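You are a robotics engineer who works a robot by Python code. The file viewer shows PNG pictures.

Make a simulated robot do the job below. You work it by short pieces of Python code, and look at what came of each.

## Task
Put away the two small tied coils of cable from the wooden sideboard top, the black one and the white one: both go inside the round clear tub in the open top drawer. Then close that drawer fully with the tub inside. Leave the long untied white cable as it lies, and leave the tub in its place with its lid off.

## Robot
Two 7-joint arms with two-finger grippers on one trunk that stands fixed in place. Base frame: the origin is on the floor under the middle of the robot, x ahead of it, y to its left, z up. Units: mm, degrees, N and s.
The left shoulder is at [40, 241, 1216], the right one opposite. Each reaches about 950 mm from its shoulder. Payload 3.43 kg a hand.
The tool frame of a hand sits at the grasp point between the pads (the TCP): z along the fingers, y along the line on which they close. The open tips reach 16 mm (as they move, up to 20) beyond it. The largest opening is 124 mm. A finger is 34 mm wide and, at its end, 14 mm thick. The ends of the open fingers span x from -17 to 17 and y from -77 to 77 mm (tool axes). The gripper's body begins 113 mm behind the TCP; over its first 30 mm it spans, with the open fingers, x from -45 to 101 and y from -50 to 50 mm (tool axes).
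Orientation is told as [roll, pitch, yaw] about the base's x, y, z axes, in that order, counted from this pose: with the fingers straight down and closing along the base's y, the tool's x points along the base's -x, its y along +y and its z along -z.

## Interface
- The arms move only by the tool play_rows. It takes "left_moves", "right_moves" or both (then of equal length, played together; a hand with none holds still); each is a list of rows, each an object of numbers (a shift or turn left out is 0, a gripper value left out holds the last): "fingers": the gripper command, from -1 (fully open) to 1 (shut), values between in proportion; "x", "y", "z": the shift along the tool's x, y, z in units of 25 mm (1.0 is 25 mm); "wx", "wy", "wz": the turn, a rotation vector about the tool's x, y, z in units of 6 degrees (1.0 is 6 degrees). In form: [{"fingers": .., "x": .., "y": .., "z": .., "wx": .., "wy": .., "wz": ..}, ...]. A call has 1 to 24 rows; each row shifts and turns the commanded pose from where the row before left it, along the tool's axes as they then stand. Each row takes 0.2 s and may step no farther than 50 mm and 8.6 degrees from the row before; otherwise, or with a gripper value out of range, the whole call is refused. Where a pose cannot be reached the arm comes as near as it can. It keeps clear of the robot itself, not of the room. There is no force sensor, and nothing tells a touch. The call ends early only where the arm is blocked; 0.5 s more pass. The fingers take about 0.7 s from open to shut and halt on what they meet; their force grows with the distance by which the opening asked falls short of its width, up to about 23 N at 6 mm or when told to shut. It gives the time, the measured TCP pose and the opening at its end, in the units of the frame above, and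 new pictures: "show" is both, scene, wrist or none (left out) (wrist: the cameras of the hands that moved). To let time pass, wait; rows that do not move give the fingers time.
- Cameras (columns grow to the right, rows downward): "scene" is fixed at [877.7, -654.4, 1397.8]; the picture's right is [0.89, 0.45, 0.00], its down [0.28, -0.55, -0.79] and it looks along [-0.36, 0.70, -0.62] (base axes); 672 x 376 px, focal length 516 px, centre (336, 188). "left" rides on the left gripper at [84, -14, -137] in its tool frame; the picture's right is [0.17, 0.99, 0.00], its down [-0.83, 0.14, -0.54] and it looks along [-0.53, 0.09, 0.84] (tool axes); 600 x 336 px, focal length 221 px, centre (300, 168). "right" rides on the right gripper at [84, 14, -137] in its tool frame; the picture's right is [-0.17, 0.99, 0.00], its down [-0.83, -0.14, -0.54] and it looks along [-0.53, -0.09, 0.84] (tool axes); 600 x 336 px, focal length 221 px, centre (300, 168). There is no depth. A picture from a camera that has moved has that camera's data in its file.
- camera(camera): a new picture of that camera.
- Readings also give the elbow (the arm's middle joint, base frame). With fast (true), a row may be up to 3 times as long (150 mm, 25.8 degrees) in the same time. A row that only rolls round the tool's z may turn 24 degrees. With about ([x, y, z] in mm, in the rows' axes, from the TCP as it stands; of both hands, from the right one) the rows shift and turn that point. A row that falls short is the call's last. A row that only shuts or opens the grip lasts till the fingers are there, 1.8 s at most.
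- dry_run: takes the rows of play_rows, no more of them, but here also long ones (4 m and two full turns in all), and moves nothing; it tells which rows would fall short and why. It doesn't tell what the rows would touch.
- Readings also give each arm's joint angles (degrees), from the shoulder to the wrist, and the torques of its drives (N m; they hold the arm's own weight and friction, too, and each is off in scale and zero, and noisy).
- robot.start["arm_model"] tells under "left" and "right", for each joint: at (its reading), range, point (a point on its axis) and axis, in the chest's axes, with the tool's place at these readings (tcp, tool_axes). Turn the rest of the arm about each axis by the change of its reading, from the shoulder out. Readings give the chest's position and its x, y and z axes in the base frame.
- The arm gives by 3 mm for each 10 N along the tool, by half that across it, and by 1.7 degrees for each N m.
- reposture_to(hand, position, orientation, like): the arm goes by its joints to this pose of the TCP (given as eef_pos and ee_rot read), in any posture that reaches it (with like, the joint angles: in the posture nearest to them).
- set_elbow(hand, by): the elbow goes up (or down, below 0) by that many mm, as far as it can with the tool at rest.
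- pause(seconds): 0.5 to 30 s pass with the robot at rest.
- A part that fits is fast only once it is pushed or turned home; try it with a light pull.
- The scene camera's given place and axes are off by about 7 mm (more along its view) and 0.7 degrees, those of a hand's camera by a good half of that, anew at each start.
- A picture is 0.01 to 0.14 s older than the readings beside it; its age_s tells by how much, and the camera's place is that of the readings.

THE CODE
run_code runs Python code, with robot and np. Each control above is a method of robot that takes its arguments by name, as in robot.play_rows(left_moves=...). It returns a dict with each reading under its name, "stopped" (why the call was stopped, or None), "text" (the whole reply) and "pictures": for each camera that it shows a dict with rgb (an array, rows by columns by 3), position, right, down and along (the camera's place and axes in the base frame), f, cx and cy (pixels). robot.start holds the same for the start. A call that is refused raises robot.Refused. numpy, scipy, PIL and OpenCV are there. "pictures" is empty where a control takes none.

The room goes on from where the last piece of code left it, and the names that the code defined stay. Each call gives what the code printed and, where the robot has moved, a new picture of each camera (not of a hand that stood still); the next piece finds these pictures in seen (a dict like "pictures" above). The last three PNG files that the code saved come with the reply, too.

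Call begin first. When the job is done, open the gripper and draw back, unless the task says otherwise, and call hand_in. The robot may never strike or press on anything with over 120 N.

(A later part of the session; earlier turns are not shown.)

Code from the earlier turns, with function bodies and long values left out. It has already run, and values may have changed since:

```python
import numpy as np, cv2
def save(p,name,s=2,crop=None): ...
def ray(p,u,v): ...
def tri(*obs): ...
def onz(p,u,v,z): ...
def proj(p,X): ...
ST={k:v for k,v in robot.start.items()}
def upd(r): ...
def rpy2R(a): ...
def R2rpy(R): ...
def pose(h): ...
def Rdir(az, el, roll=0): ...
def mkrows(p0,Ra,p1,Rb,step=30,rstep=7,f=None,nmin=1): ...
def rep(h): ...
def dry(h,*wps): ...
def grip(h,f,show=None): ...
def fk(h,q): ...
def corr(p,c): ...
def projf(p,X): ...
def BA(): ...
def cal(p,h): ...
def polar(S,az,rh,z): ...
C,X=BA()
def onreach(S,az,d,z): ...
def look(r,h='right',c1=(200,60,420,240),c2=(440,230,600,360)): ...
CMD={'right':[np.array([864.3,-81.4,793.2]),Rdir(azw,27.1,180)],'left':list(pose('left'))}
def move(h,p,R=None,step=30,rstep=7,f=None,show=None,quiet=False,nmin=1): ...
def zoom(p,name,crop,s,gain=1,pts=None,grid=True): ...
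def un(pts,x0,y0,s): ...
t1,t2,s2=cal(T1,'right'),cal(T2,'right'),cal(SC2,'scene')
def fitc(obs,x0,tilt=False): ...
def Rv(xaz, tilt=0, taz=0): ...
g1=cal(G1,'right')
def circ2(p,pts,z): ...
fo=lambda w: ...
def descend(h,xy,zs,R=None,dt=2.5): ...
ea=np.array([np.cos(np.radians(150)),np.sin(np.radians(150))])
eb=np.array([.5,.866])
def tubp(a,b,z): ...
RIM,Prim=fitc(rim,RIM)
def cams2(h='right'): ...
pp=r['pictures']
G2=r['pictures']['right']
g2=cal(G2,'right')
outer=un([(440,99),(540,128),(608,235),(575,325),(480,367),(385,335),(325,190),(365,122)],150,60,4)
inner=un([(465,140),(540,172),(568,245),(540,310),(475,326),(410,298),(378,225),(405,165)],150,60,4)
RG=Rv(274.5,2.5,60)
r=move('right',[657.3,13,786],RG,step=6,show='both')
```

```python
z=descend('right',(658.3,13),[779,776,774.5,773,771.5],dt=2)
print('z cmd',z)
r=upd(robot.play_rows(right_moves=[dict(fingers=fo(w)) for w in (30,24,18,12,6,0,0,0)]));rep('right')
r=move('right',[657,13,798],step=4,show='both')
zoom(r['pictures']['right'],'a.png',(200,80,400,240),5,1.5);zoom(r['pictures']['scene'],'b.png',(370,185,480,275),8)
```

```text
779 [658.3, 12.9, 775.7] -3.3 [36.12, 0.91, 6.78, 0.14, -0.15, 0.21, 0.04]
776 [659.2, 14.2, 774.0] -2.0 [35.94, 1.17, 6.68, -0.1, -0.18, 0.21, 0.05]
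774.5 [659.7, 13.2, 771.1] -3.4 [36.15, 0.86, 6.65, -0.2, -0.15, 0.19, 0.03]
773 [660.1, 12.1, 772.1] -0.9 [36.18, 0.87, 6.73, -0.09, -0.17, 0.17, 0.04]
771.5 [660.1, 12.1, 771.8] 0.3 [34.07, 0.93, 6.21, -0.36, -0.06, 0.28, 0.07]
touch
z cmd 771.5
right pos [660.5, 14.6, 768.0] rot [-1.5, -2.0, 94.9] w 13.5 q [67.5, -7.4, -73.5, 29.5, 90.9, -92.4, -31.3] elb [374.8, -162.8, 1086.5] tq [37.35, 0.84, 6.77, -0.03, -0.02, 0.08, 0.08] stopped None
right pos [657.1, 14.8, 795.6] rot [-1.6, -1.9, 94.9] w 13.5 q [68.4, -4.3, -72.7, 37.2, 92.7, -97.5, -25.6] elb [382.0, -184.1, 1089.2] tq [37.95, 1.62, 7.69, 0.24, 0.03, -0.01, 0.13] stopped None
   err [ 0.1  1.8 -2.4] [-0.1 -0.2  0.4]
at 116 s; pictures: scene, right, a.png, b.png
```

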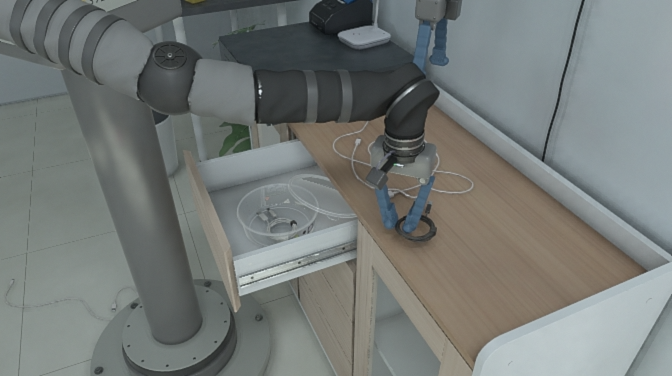

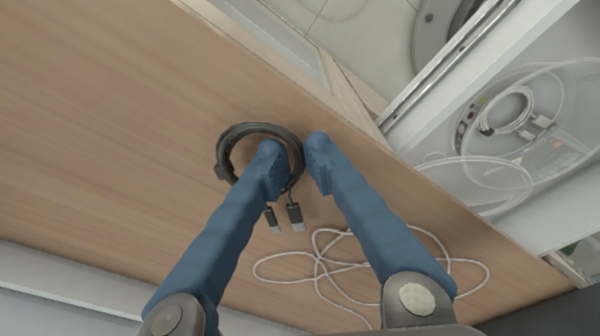

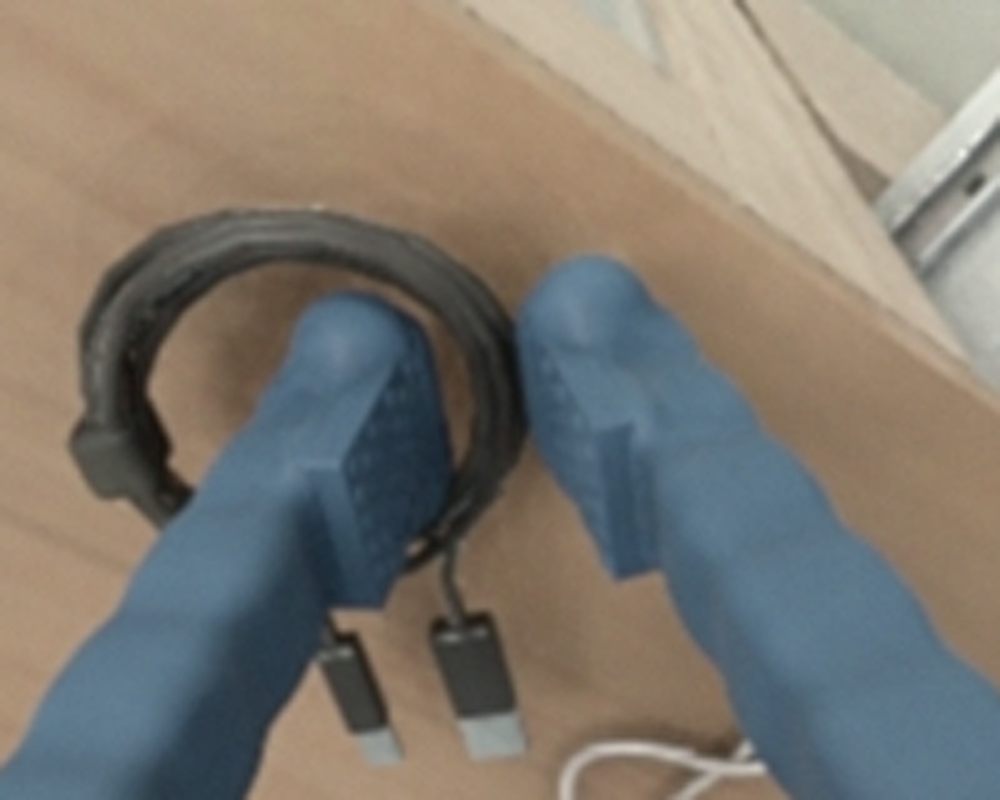

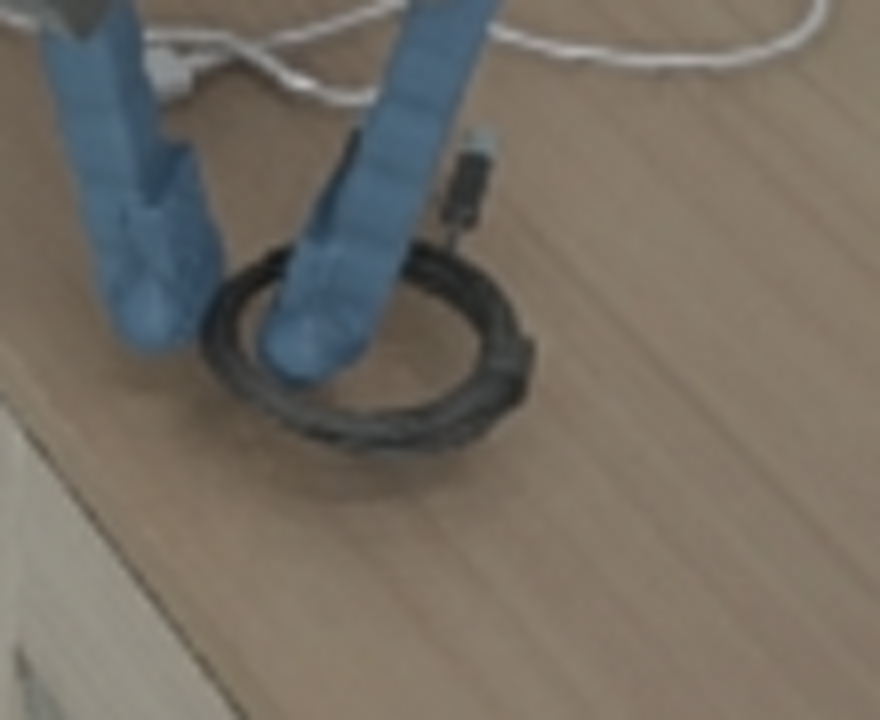

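```python
RP=Rv(330,2.5,115)
r=move('right',[645,12,835],step=10,quiet=True)
r=move('right',tubp(-24,-42,822),RP,step=15,rstep=4)
r=move('right',tubp(-24,-42,725),RP,step=10,show='both')
zoom(r['pictures']['right'],'a.png',(150,40,450,280),4,1.5);zoom(r['pictures']['scene'],'b.png',(215,140,365,270),7,1.5)
h2=cal(r['pictures']['right'],'right');p,R=pose('right')
for q in un([(500,755),(385,765),(72,445),(290,208),(527,400)],200,80,5):
    P=onz(h2,*q,p[2]-12);print(P,((P[:2]-RIM[:2])@ea).round(1),((P[:2]-RIM[:2])@eb).round(1))
```

```text
right pos [352.6, 24.3, 819.0] rot [-1.6, -1.9, 150.1] w 13.5 q [60.9, 17.0, -86.6, 113.8, 101.0, -114.8, -17.5] elb [353.8, -318.5, 1040.2] tq [26.04, 1.66, 10.83, 0.12, 0.03, 0.05, 0.06] stopped None
   err [ 0.8 -0.7 -3. ] [ 0.1 -0.2  0.1]
right pos [353.5, 23.7, 719.9] rot [-1.6, -2.0, 150.1] w 13.5 q [49.5, 16.7, -87.7, 104.5, 85.0, -106.8, -29.2] elb [314.2, -317.4, 983.9] tq [22.54, 1.91, 9.77, 1.8, -0.18, 0.2, 0.11] stopped None
   err [ 1.7 -1.3 -5.1] [ 0.1 -0.1  0.1]
[283.1  78.9 707.9] 62.4 -30.2
[295.   99.4 707.9] 62.3 -6.5
[385.8  86.3 707.9] -22.8 27.6
[392.8  28.8 707.9] -57.6 -18.7
[346.4  22.2 707.9] -20.8 -47.7
at 125 s; pictures: scene, right, a.png, b.png
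```

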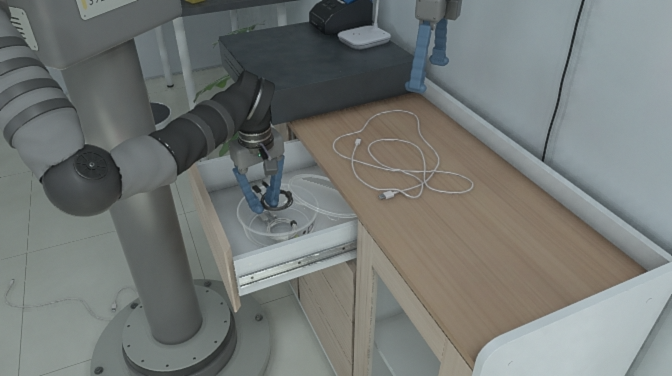

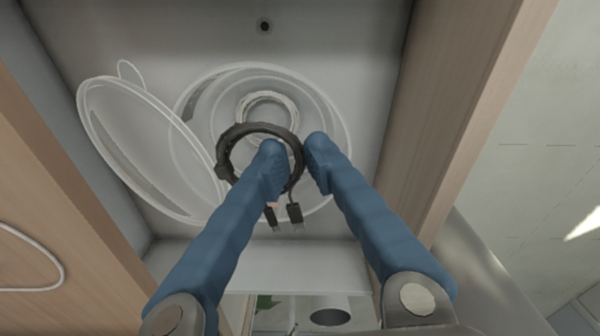

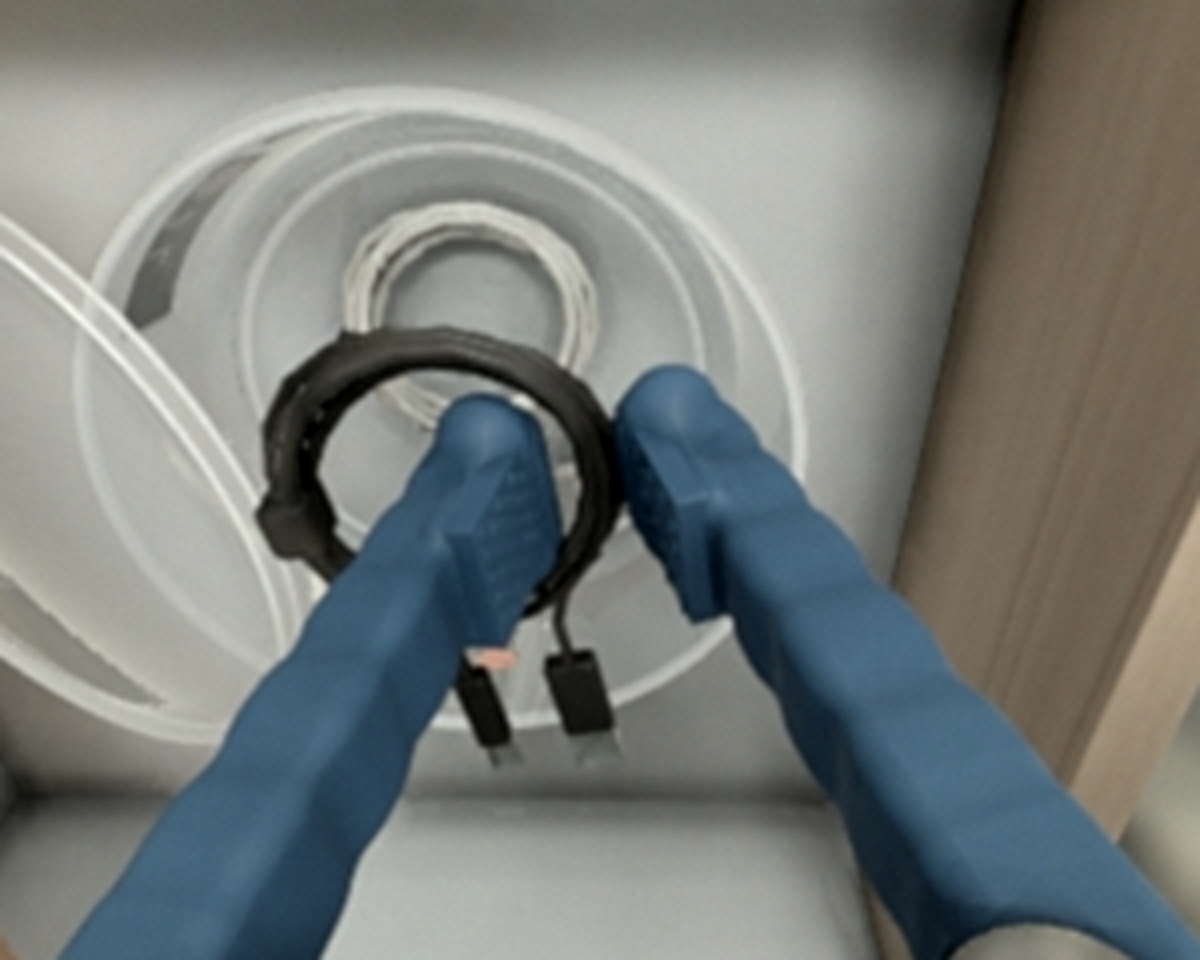

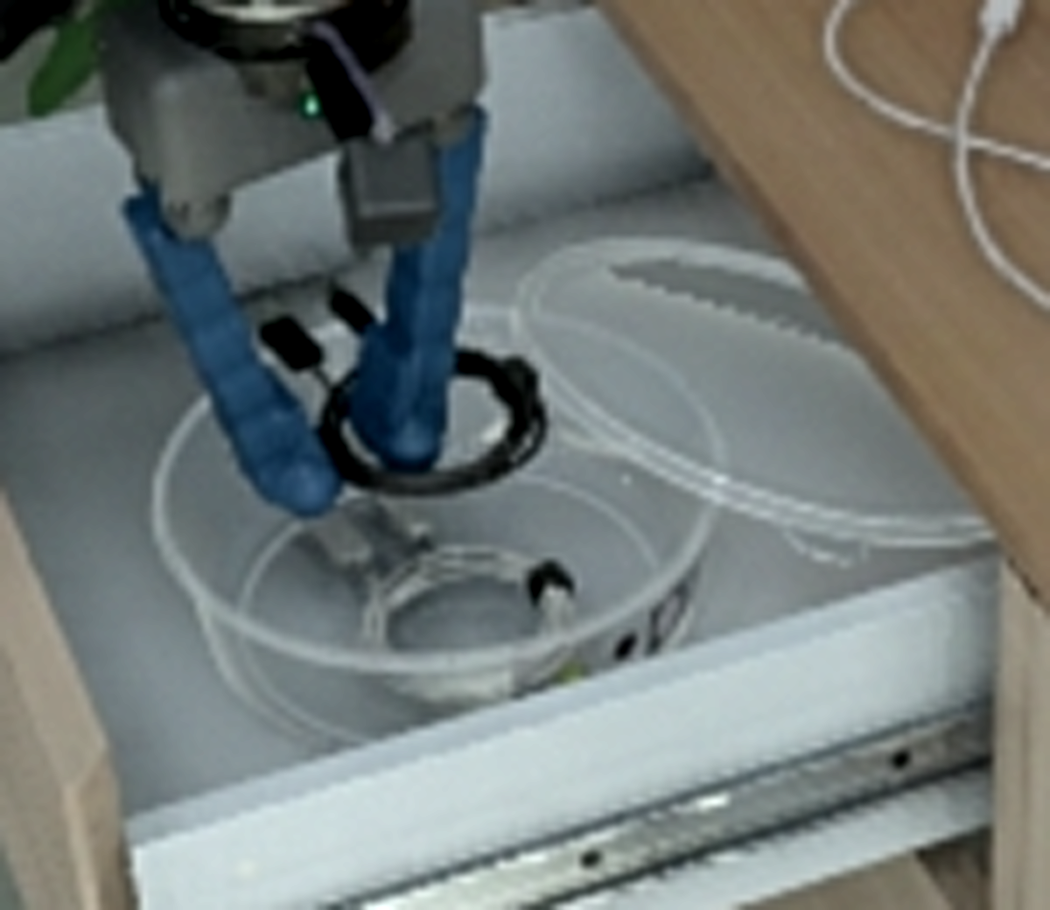

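```python
r=move('right',tubp(-24,-42,680),RP,step=6,quiet=True)
r=move('right',tubp(-23,-35,662),RP,step=4)
z=descend('right',tubp(-23,-35,0)[:2],[657,654,652,650,648],dt=1.2)
pp=cams2();zoom(pp['right'],'a.png',(100,20,450,280),3,1.5);zoom(pp['scene'],'b.png',(215,140,365,270),7,1.5)
```

```text
right pos [356.3, 30.2, 658.4] rot [-1.5, -1.9, 150.1] w 13.5 q [44.5, 14.3, -88.6, 95.0, 76.7, -98.9, -37.5] elb [294.7, -301.2, 958.3] tq [22.0, 0.67, 9.25, 1.6, -0.19, 0.19, 0.04] stopped None
   err [ 1.9 -1.4 -3.6] [-0.  -0.2  0.1]
657 [356.5, 31.7, 653.5] -3.5 [22.2, 0.54, 9.13, 1.52, -0.16, 0.21, 0.09]
654 [356.3, 32.1, 650.8] -3.2 [21.73, 0.34, 9.27, 1.87, -0.15, 0.21, 0.05]
652 [357.2, 32.0, 648.9] -3.1 [21.77, 0.38, 9.21, 1.49, -0.13, 0.23, 0.07]
650 [356.0, 32.1, 645.6] -4.4 [21.24, 1.25, 9.37, 1.92, -0.12, 0.22, 0.1]
648 [355.9, 32.2, 645.4] -2.6 [19.82, 1.57, 8.57, 0.84, -0.09, 0.33, 0.07]
touch
at 131 s; pictures: scene, right, a.png, b.png
```

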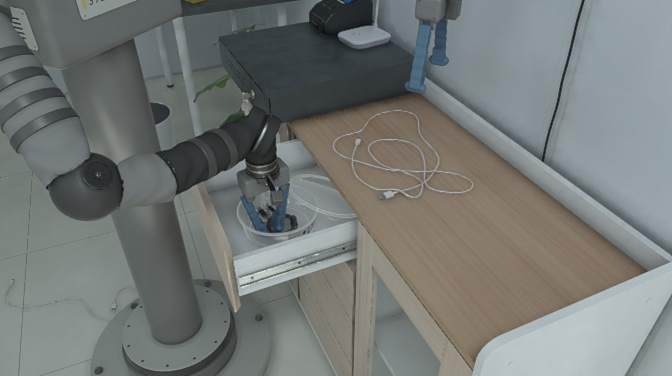

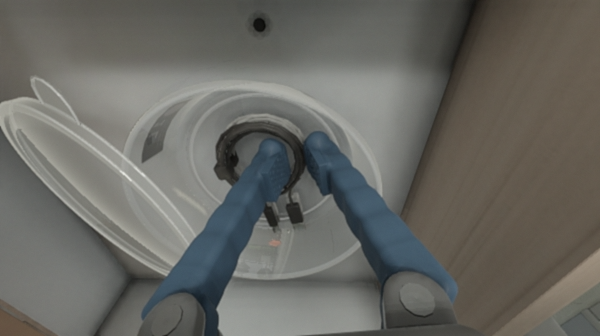

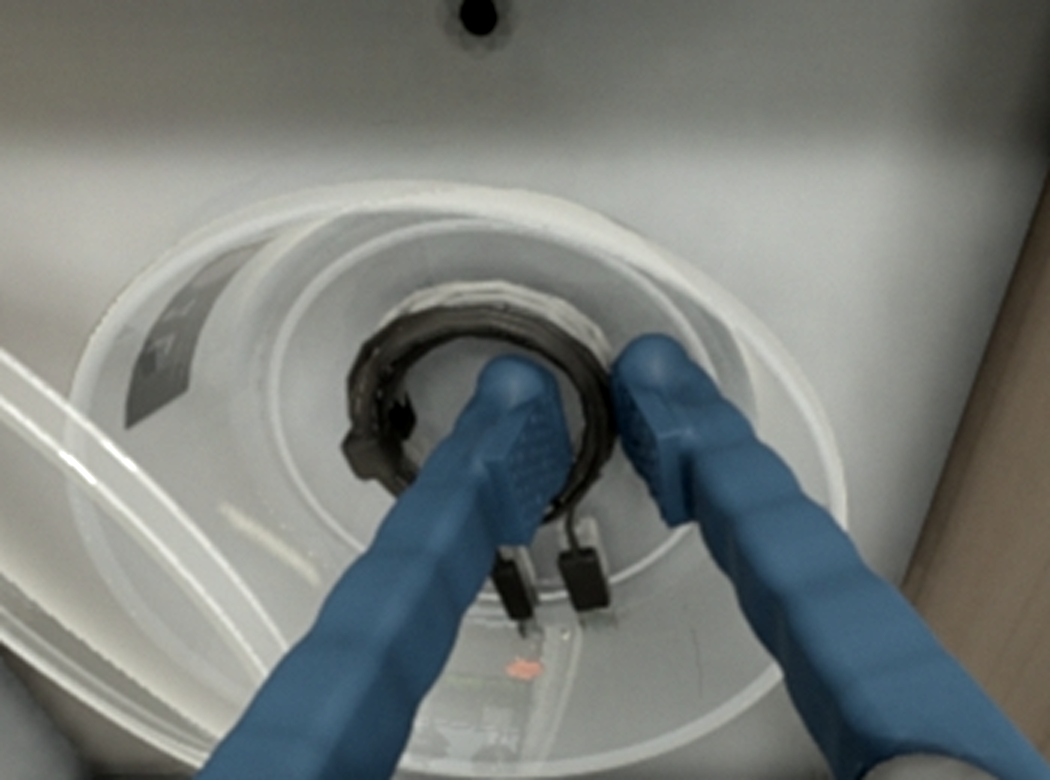

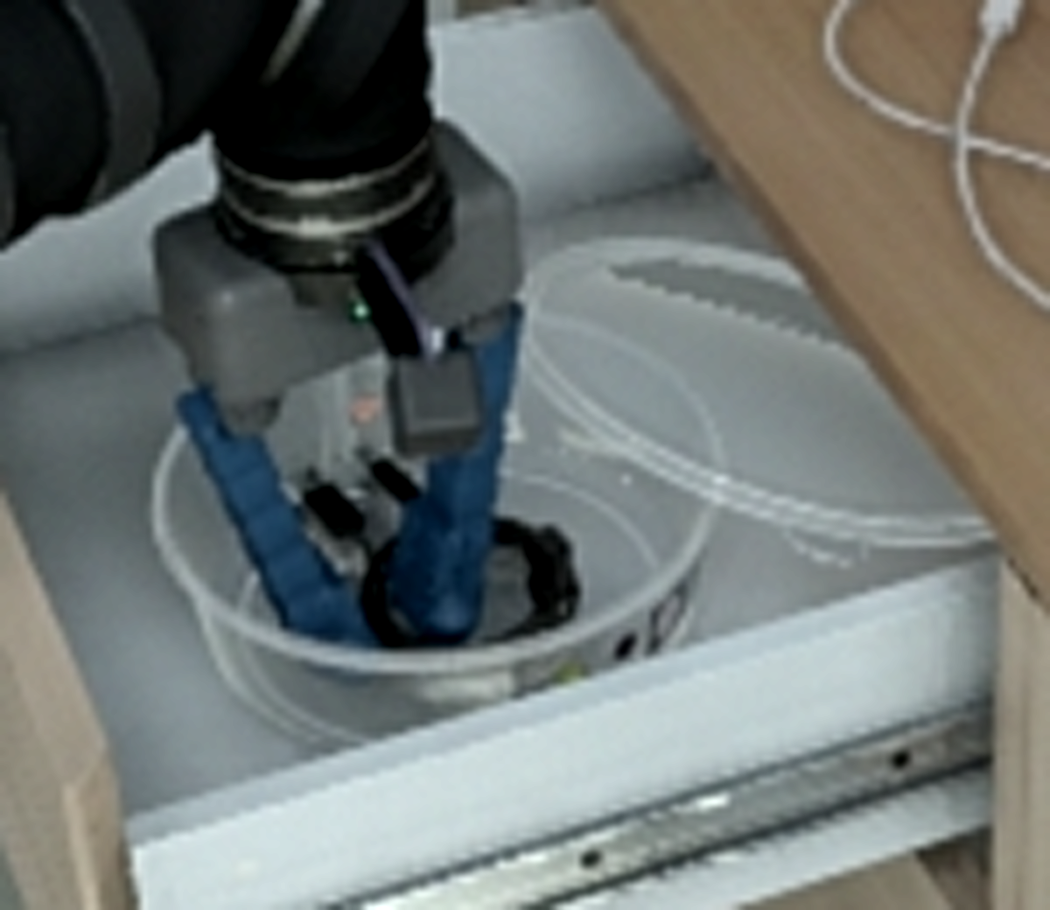

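```python
r=move('right',tubp(-23,-35,650),RP,step=3,quiet=True)
r=upd(robot.play_rows(right_moves=[dict(fingers=fo(w)) for w in (10,16,21,28,28,28,28)]));rep('right')
r=move('right',tubp(-23,-35,680),RP,step=4,show='wrist',quiet=True);zoom(r['pictures']['right'],'c.png',(100,20,450,280),3,1.5)
r=move('right',tubp(-23,-38,810),RP,step=12,show='both')
zoom(r['pictures']['right'],'a.png',(150,20,400,220),4,1.5);zoom(r['pictures']['scene'],'b.png',(215,140,365,270),7,1.5)
D1=r['pictures']['right']
```

```text
right pos [355.8, 32.2, 645.5] rot [-1.7, -2.0, 150.1] w 27.8 q [43.6, 13.9, -88.8, 93.3, 75.0, -97.0, -39.0] elb [290.4, -297.4, 951.5] tq [22.25, 1.1, 9.25, 1.56, -0.06, 0.08, 0.11] stopped None
right pos [355.2, 29.0, 806.0] rot [-1.8, -1.8, 150.0] w 27.8 q [59.1, 16.4, -86.4, 112.2, 98.9, -114.4, -18.9] elb [347.2, -313.5, 1033.3] tq [25.61, 1.6, 10.51, 0.71, 0.02, -0.09, 0.15] stopped None
   err [ 2.3  0.  -4. ] [ 0.2 -0.4 -0. ]
at 138 s; pictures: scene, right, c.png, a.png, b.png
```

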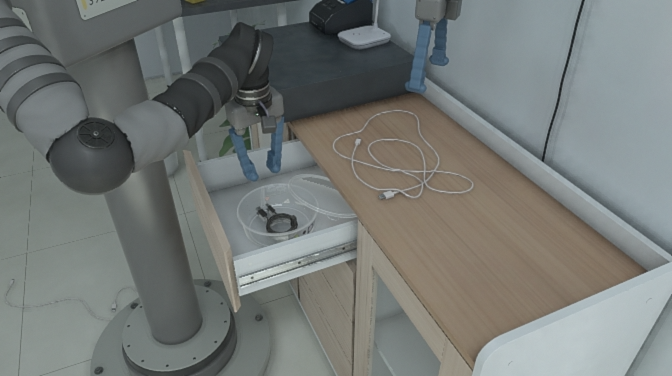

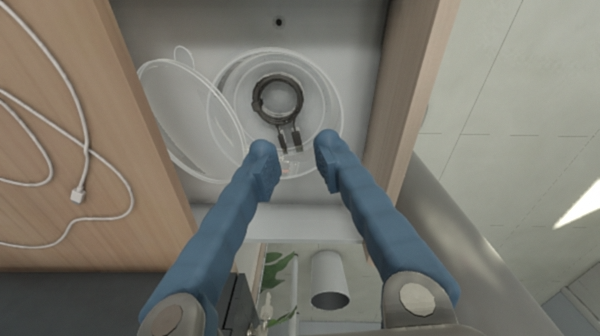

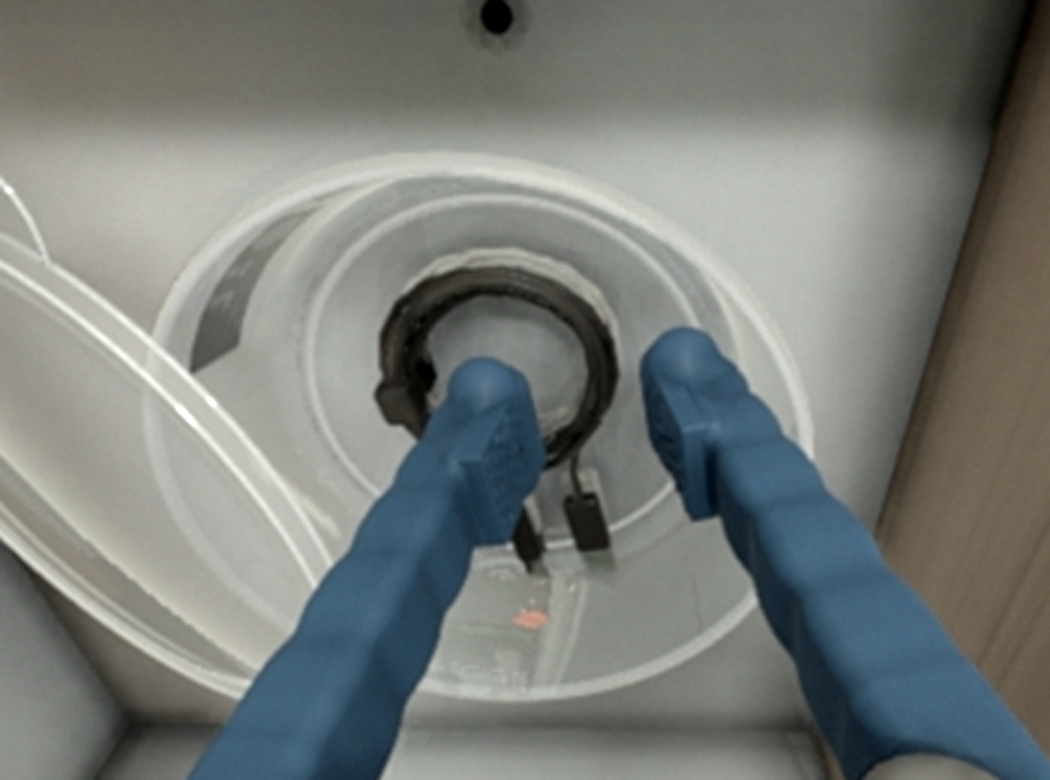

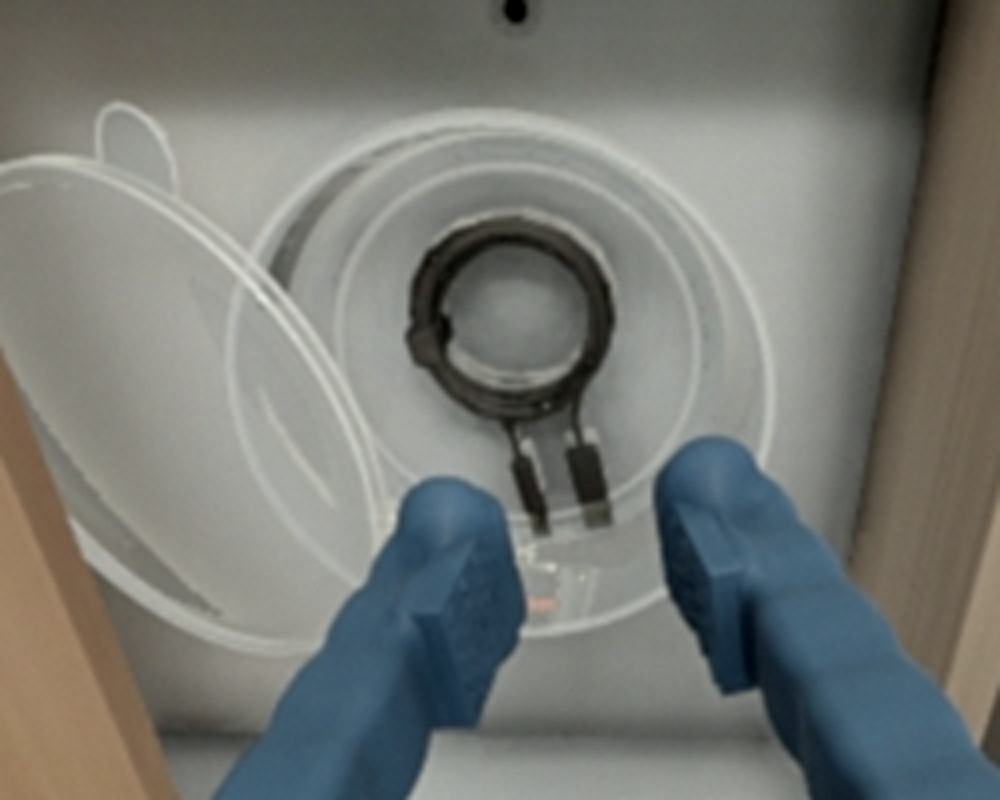

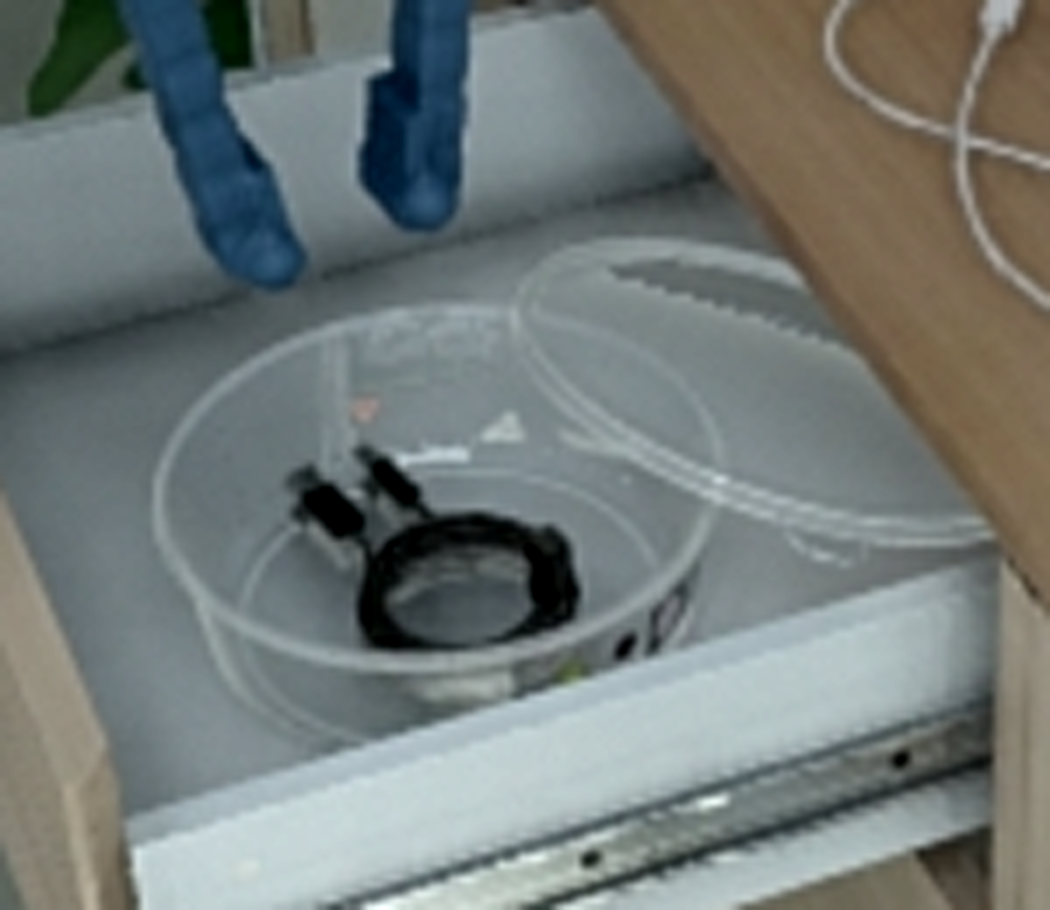

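```python
RL=Rv(232,10,52)
dry('right',([350,-60,840],Rv(280,5,52)),([300,-170,830],RL))
r=move('right',[350,-60,840],Rv(280,5,52),step=20,rstep=6,f=-1,quiet=True)
r=move('right',[300,-170,830],RL,step=20,rstep=6,show='both')
D2=r['pictures']['right'];save(D2,'a.png',2);SC3=r['pictures']['scene'];save(SC3,'b.png',4,(150,100,400,340))
```

```text
every row is in reach
right pos [301.9, -171.0, 824.2] rot [-0.3, -10.1, 52.1] w 124.0 q [51.0, 57.5, -82.9, 143.4, 81.6, -99.0, 63.0] elb [217.7, -531.9, 1077.2] tq [16.05, 7.04, 8.36, 0.61, -0.06, 0.0, 0.14] stopped None
   err [ 1.9 -1.  -5.8] [-0.1 -0.3  0. ]
at 143 s; pictures: scene, right, a.png, b.png
```

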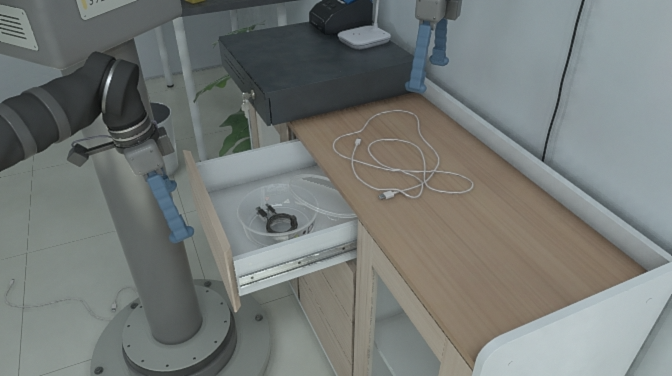

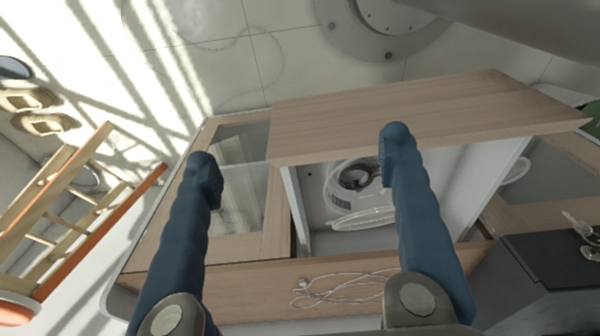

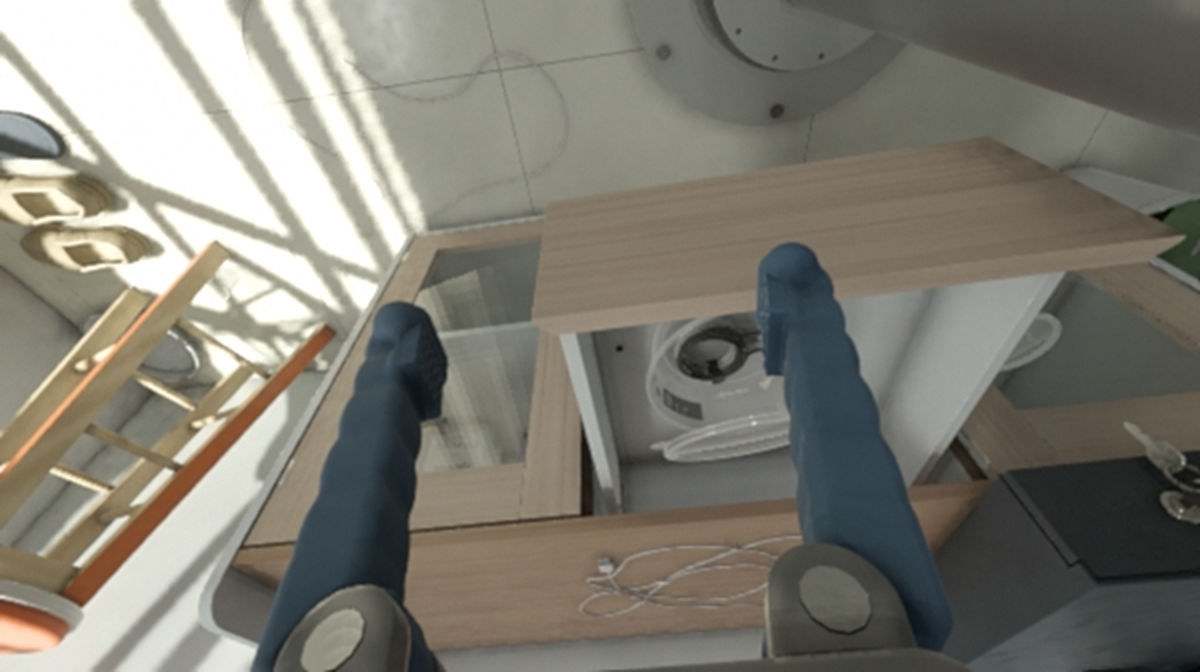

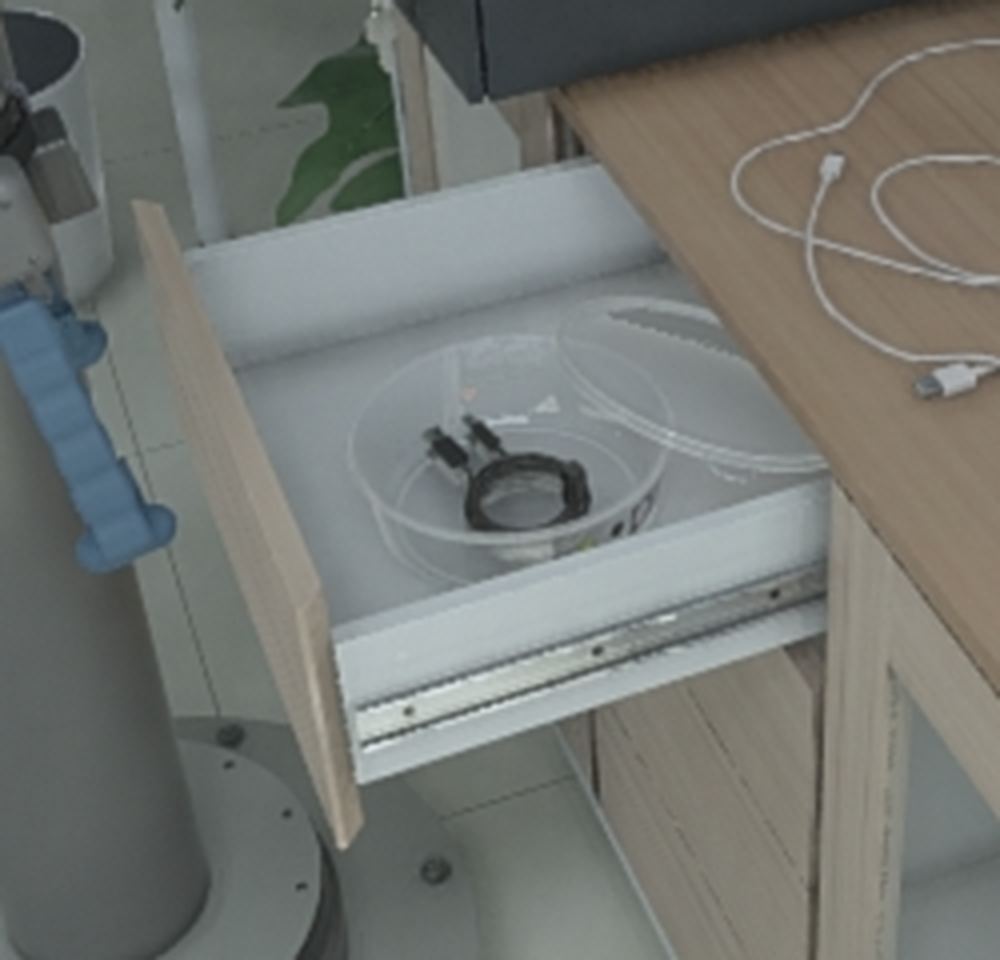

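```python
d2=cal(D2,'right');s3=cal(SC3,'scene')
cs={'topR':tri((d2,266,160.5),(s3,150+296/4,100+612/4),(t2,438,145.5)),
'topL':tri((d2,592.5,118),(s3,150+134/4,100+202/4),(t2,239,285)),
'botR':tri((d2,273.3,101.3),(s3,150+340/4,100+850/4))}
for k,v in cs.items():print(k,v)
E=np.array([onz(s3,289,123.5,750),onz(s3,357.5,219.5,750),onz(s3,472,366,750),onz(t2,211,0,750),onz(t2,77,207,750),onz(t1,400,0,750),onz(t1,127,278,750),onz(g2,380,131,750),onz(g2,568,274,750),onz(g2,200,0,750),onz(g1,100,0,750),onz(g1,600,167,750),X['FR']])
print(E[:,:2])
m=E[:,:2].mean(0);tt=np.linalg.svd(E[:,:2]-m)[2][0];tt*=np.sign(tt[1]);nn=np.array([tt[1],-tt[0]]);print(tt,nn,np.degrees(np.arctan2(nn[1],nn[0])),((E[:,:2]-m)@nn).round(1))
O=m+tt*((X['FR'][:2]-m)@tt)
def tn(P):return np.array([(P[:2]-O)@tt,(P[:2]-O)@nn,P[2]]).round(1)
def sb(t,n,z):return np.r_[O+t*tt+n*nn,z]
for k,v in cs.items():print(k,tn(v[0]))
print('pillar',tn(np.zeros(3)),'tub',tn(RIM))
```

```text
topR (array([ 380.9, -146.9,  730.5]), [0.5, 1.2, 1.0])
topL (array([ 80.6,  94.5, 727.7]), [0.5, 1.4, 1.0])
botR (array([ 380.8, -148.4,  564.6]), [0.9, 0.9])
[[ 262.7         280.3       ]
 [ 568.7          26.8       ]
 [ 849.9        -189.4       ]
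 [ 491.3          99.5       ]
 [ 258.          289.4       ]
 [ 681.6         -58.1       ]
 [ 255.9         288.7       ]
 [ 574.5          34.2       ]
 [ 259.5         293.5       ]
 [ 723.5         -84.        ]
 [ 769.2        -119.6       ]
 [ 370.7         187.6       ]
 [ 855.4968721  -185.77869217]]
[-0.78066065  0.62495516] [0.62495516 0.78066065] 51.32110377642164 [-1.6 -8.2 -1.3  0.2  2.6 -3.9  0.8  1.2  6.8  2.   2.8 -6.4  5.1]
topR [ 394.8 -261.2  730.5]
topL [ 780.1 -260.4  727.7]
botR [ 393.9 -262.4  564.6]
pillar [ 784.  -384.5    0. ] tub [ 555.1 -106.8  665.8]
at 143 s; pictures: none, as the robot has not moved
```

```python
RD=Rdir(51.3,52,0)
dry('right',(sb(490,-325,750),Rdir(51.3,62,0)),(sb(545,-303,685),RD),(sb(545,-150,685),RD),(sb(545,-15,685),RD))
r=move('right',sb(490,-325,755),Rdir(51.3,62,0),step=12,rstep=4,f=1)
r=move('right',sb(545,-303,688),RD,step=10,rstep=3,show='both')
print(tn(pose('right')[0]))
save(r['pictures']['scene'],'b.png',4,(100,100,400,340))
```

```text
every row is in reach
right pos [269.9, -138.2, 748.5] rot [-0.1, -28.0, 51.7] w 0.0 q [28.0, 61.6, -85.4, 140.6, 34.9, -68.6, 55.1] elb [137.0, -549.2, 1043.1] tq [9.61, 8.98, 6.67, 2.77, -0.48, 0.51, 0.15] stopped None
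   err [ 3.2 -1.  -6.5] [-0.1 -0.1  0.4]
right pos [239.9, -85.8, 682.1] rot [0.1, -38.3, 51.6] w 0.0 q [13.5, 53.8, -85.9, 129.1, 4.7, -53.5, 59.4] elb [100.9, -516.8, 983.8] tq [5.74, 8.24, 5.26, 3.25, -0.63, 0.58, 0.07] stopped None
   err [ 2.4 -0.1 -5.9] [ 0.3 -0.1  0.4]
[ 543.1 -301.6  682.1]
at 147 s; pictures: scene, right, b.png
```

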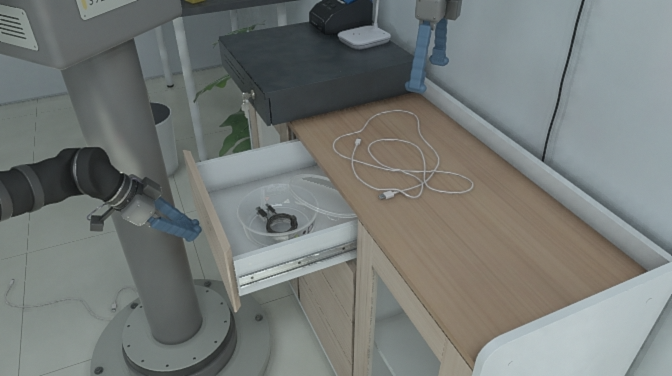

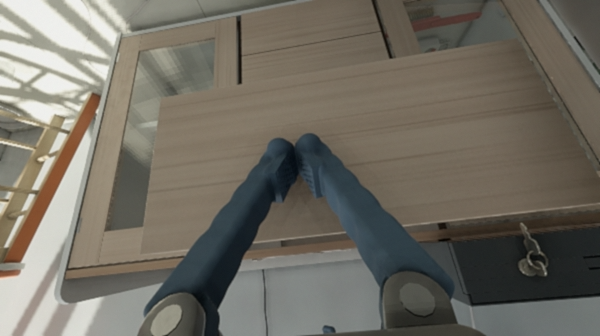

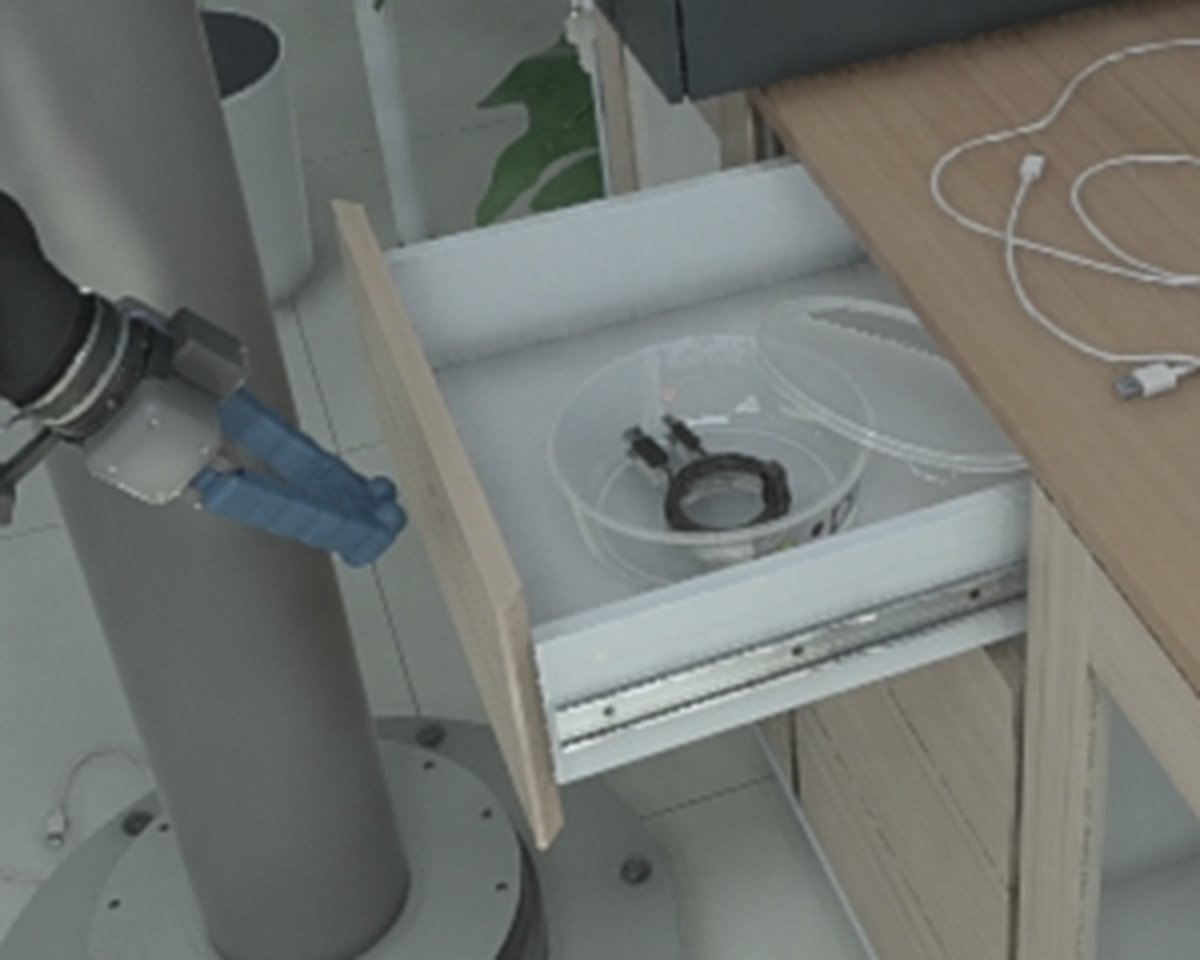

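```python
r=move('right',sb(545,-272,688),step=2,quiet=True);print(tn(pose('right')[0]),ST['right_joint torques'])
r=move('right',sb(545,-220,688),step=4,show='both');print(tn(pose('right')[0]))
save(r['pictures']['scene'],'b.png',4,(150,100,400,340))
```

```text
[ 542.6 -272.9  682.2] [9.63, 6.21, 6.21, 4.0, -0.79, 1.1, 0.04]
right pos [290.6, -22.6, 682.3] rot [0.0, -38.2, 51.6] w 0.0 q [20.2, 42.2, -84.8, 123.4, 16.2, -60.8, 57.2] elb [141.8, -463.2, 942.1] tq [11.79, 4.64, 7.33, 3.66, -1.03, 0.95, 0.1] stopped None
   err [ 1.2 -1.7 -5.7] [ 0.2 -0.1  0.3]
[ 543.  -220.6  682.3]
at 153 s; pictures: scene, right, b.png
```

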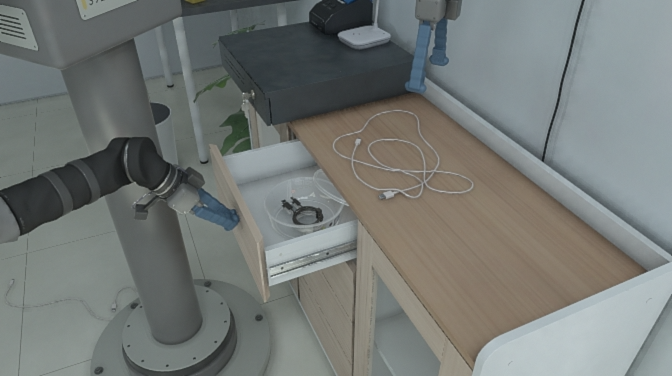

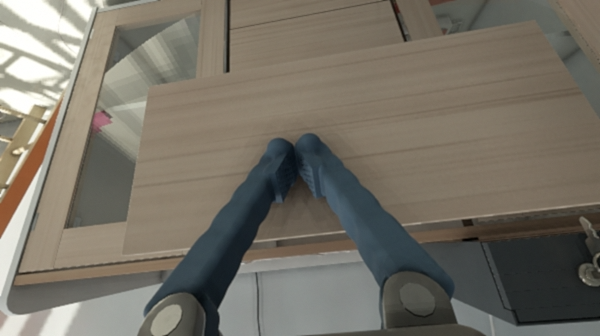

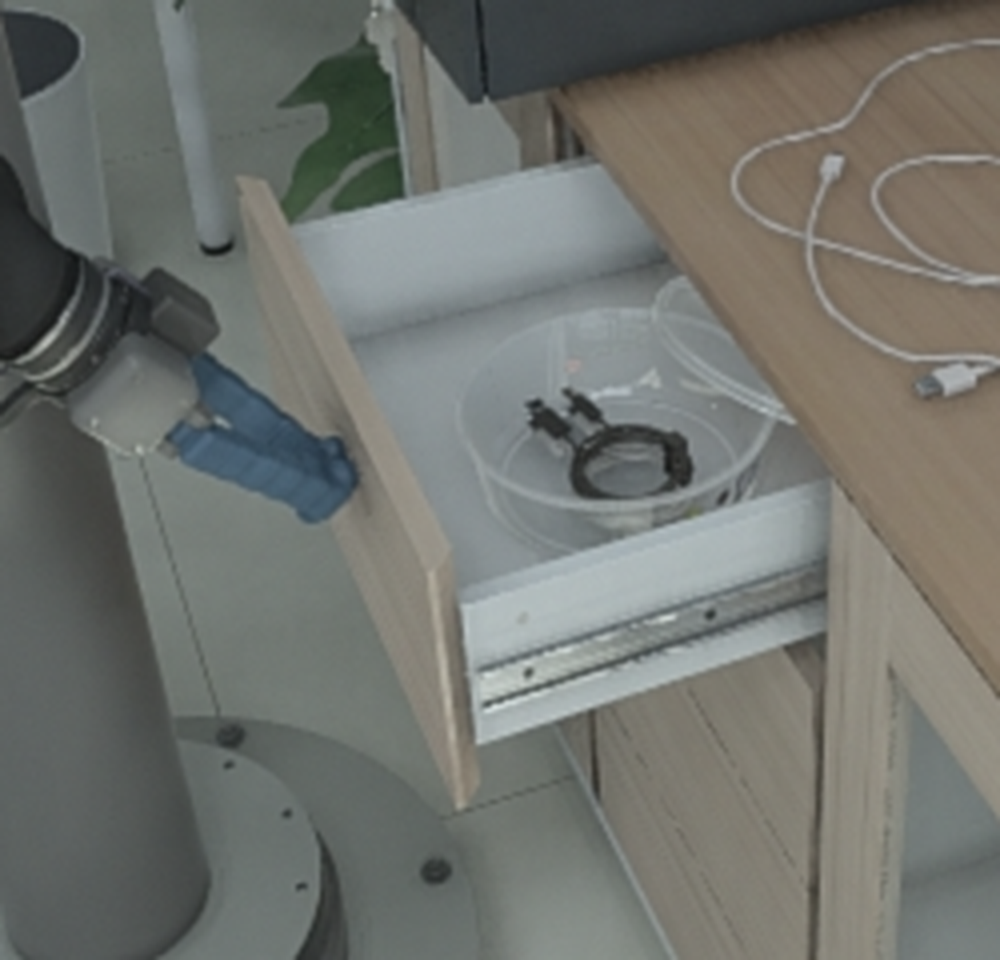

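```python
for i,n in enumerate((-165,-110,-50)):
    r=move('right',sb(545,n,688),step=4,show='scene');e=tn(pose('right')[0]);print(e)
    save(r['pictures']['scene'],'abc'[i]+'.png',4,(200,100,400,320))
    if e[1]<n-5:print('resisted');break
```

```text
right pos [324.7, 20.8, 681.8] rot [0.0, -38.0, 51.6] w 0.0 q [24.4, 34.5, -84.3, 117.8, 22.0, -63.9, 56.6] elb [176.4, -424.1, 925.7] tq [14.98, 2.82, 8.11, 3.9, -1.0, 1.19, 0.04] stopped None
   err [ 0.9 -1.3 -6.2] [-0.   0.   0.3]
[ 543.5 -165.4  681.8]
right pos [359.1, 64.1, 683.9] rot [0.0, -38.0, 51.6] w 0.0 q [27.6, 27.1, -83.1, 111.0, 26.5, -65.2, 54.9] elb [202.7, -381.6, 914.9] tq [18.82, 1.64, 9.47, 3.44, -1.31, 1.1, 0.02] stopped None
   err [ 1.  -0.9 -4.1] [-0.   0.   0.3]
[ 543.7 -110.1  683.9]
right pos [397.3, 110.5, 683.5] rot [0.0, -38.0, 51.8] w 0.0 q [31.7, 19.0, -82.7, 102.2, 30.4, -65.0, 53.4] elb [230.0, -329.2, 914.5] tq [21.39, -0.17, 9.61, 3.36, -1.14, 1.29, 0.06] stopped None
   err [ 1.7 -1.3 -4.5] [-0.   0.   0.5]
[542.9 -50.  683.5]
at 163 s; pictures: scene, right, a.png, b.png, c.png
```

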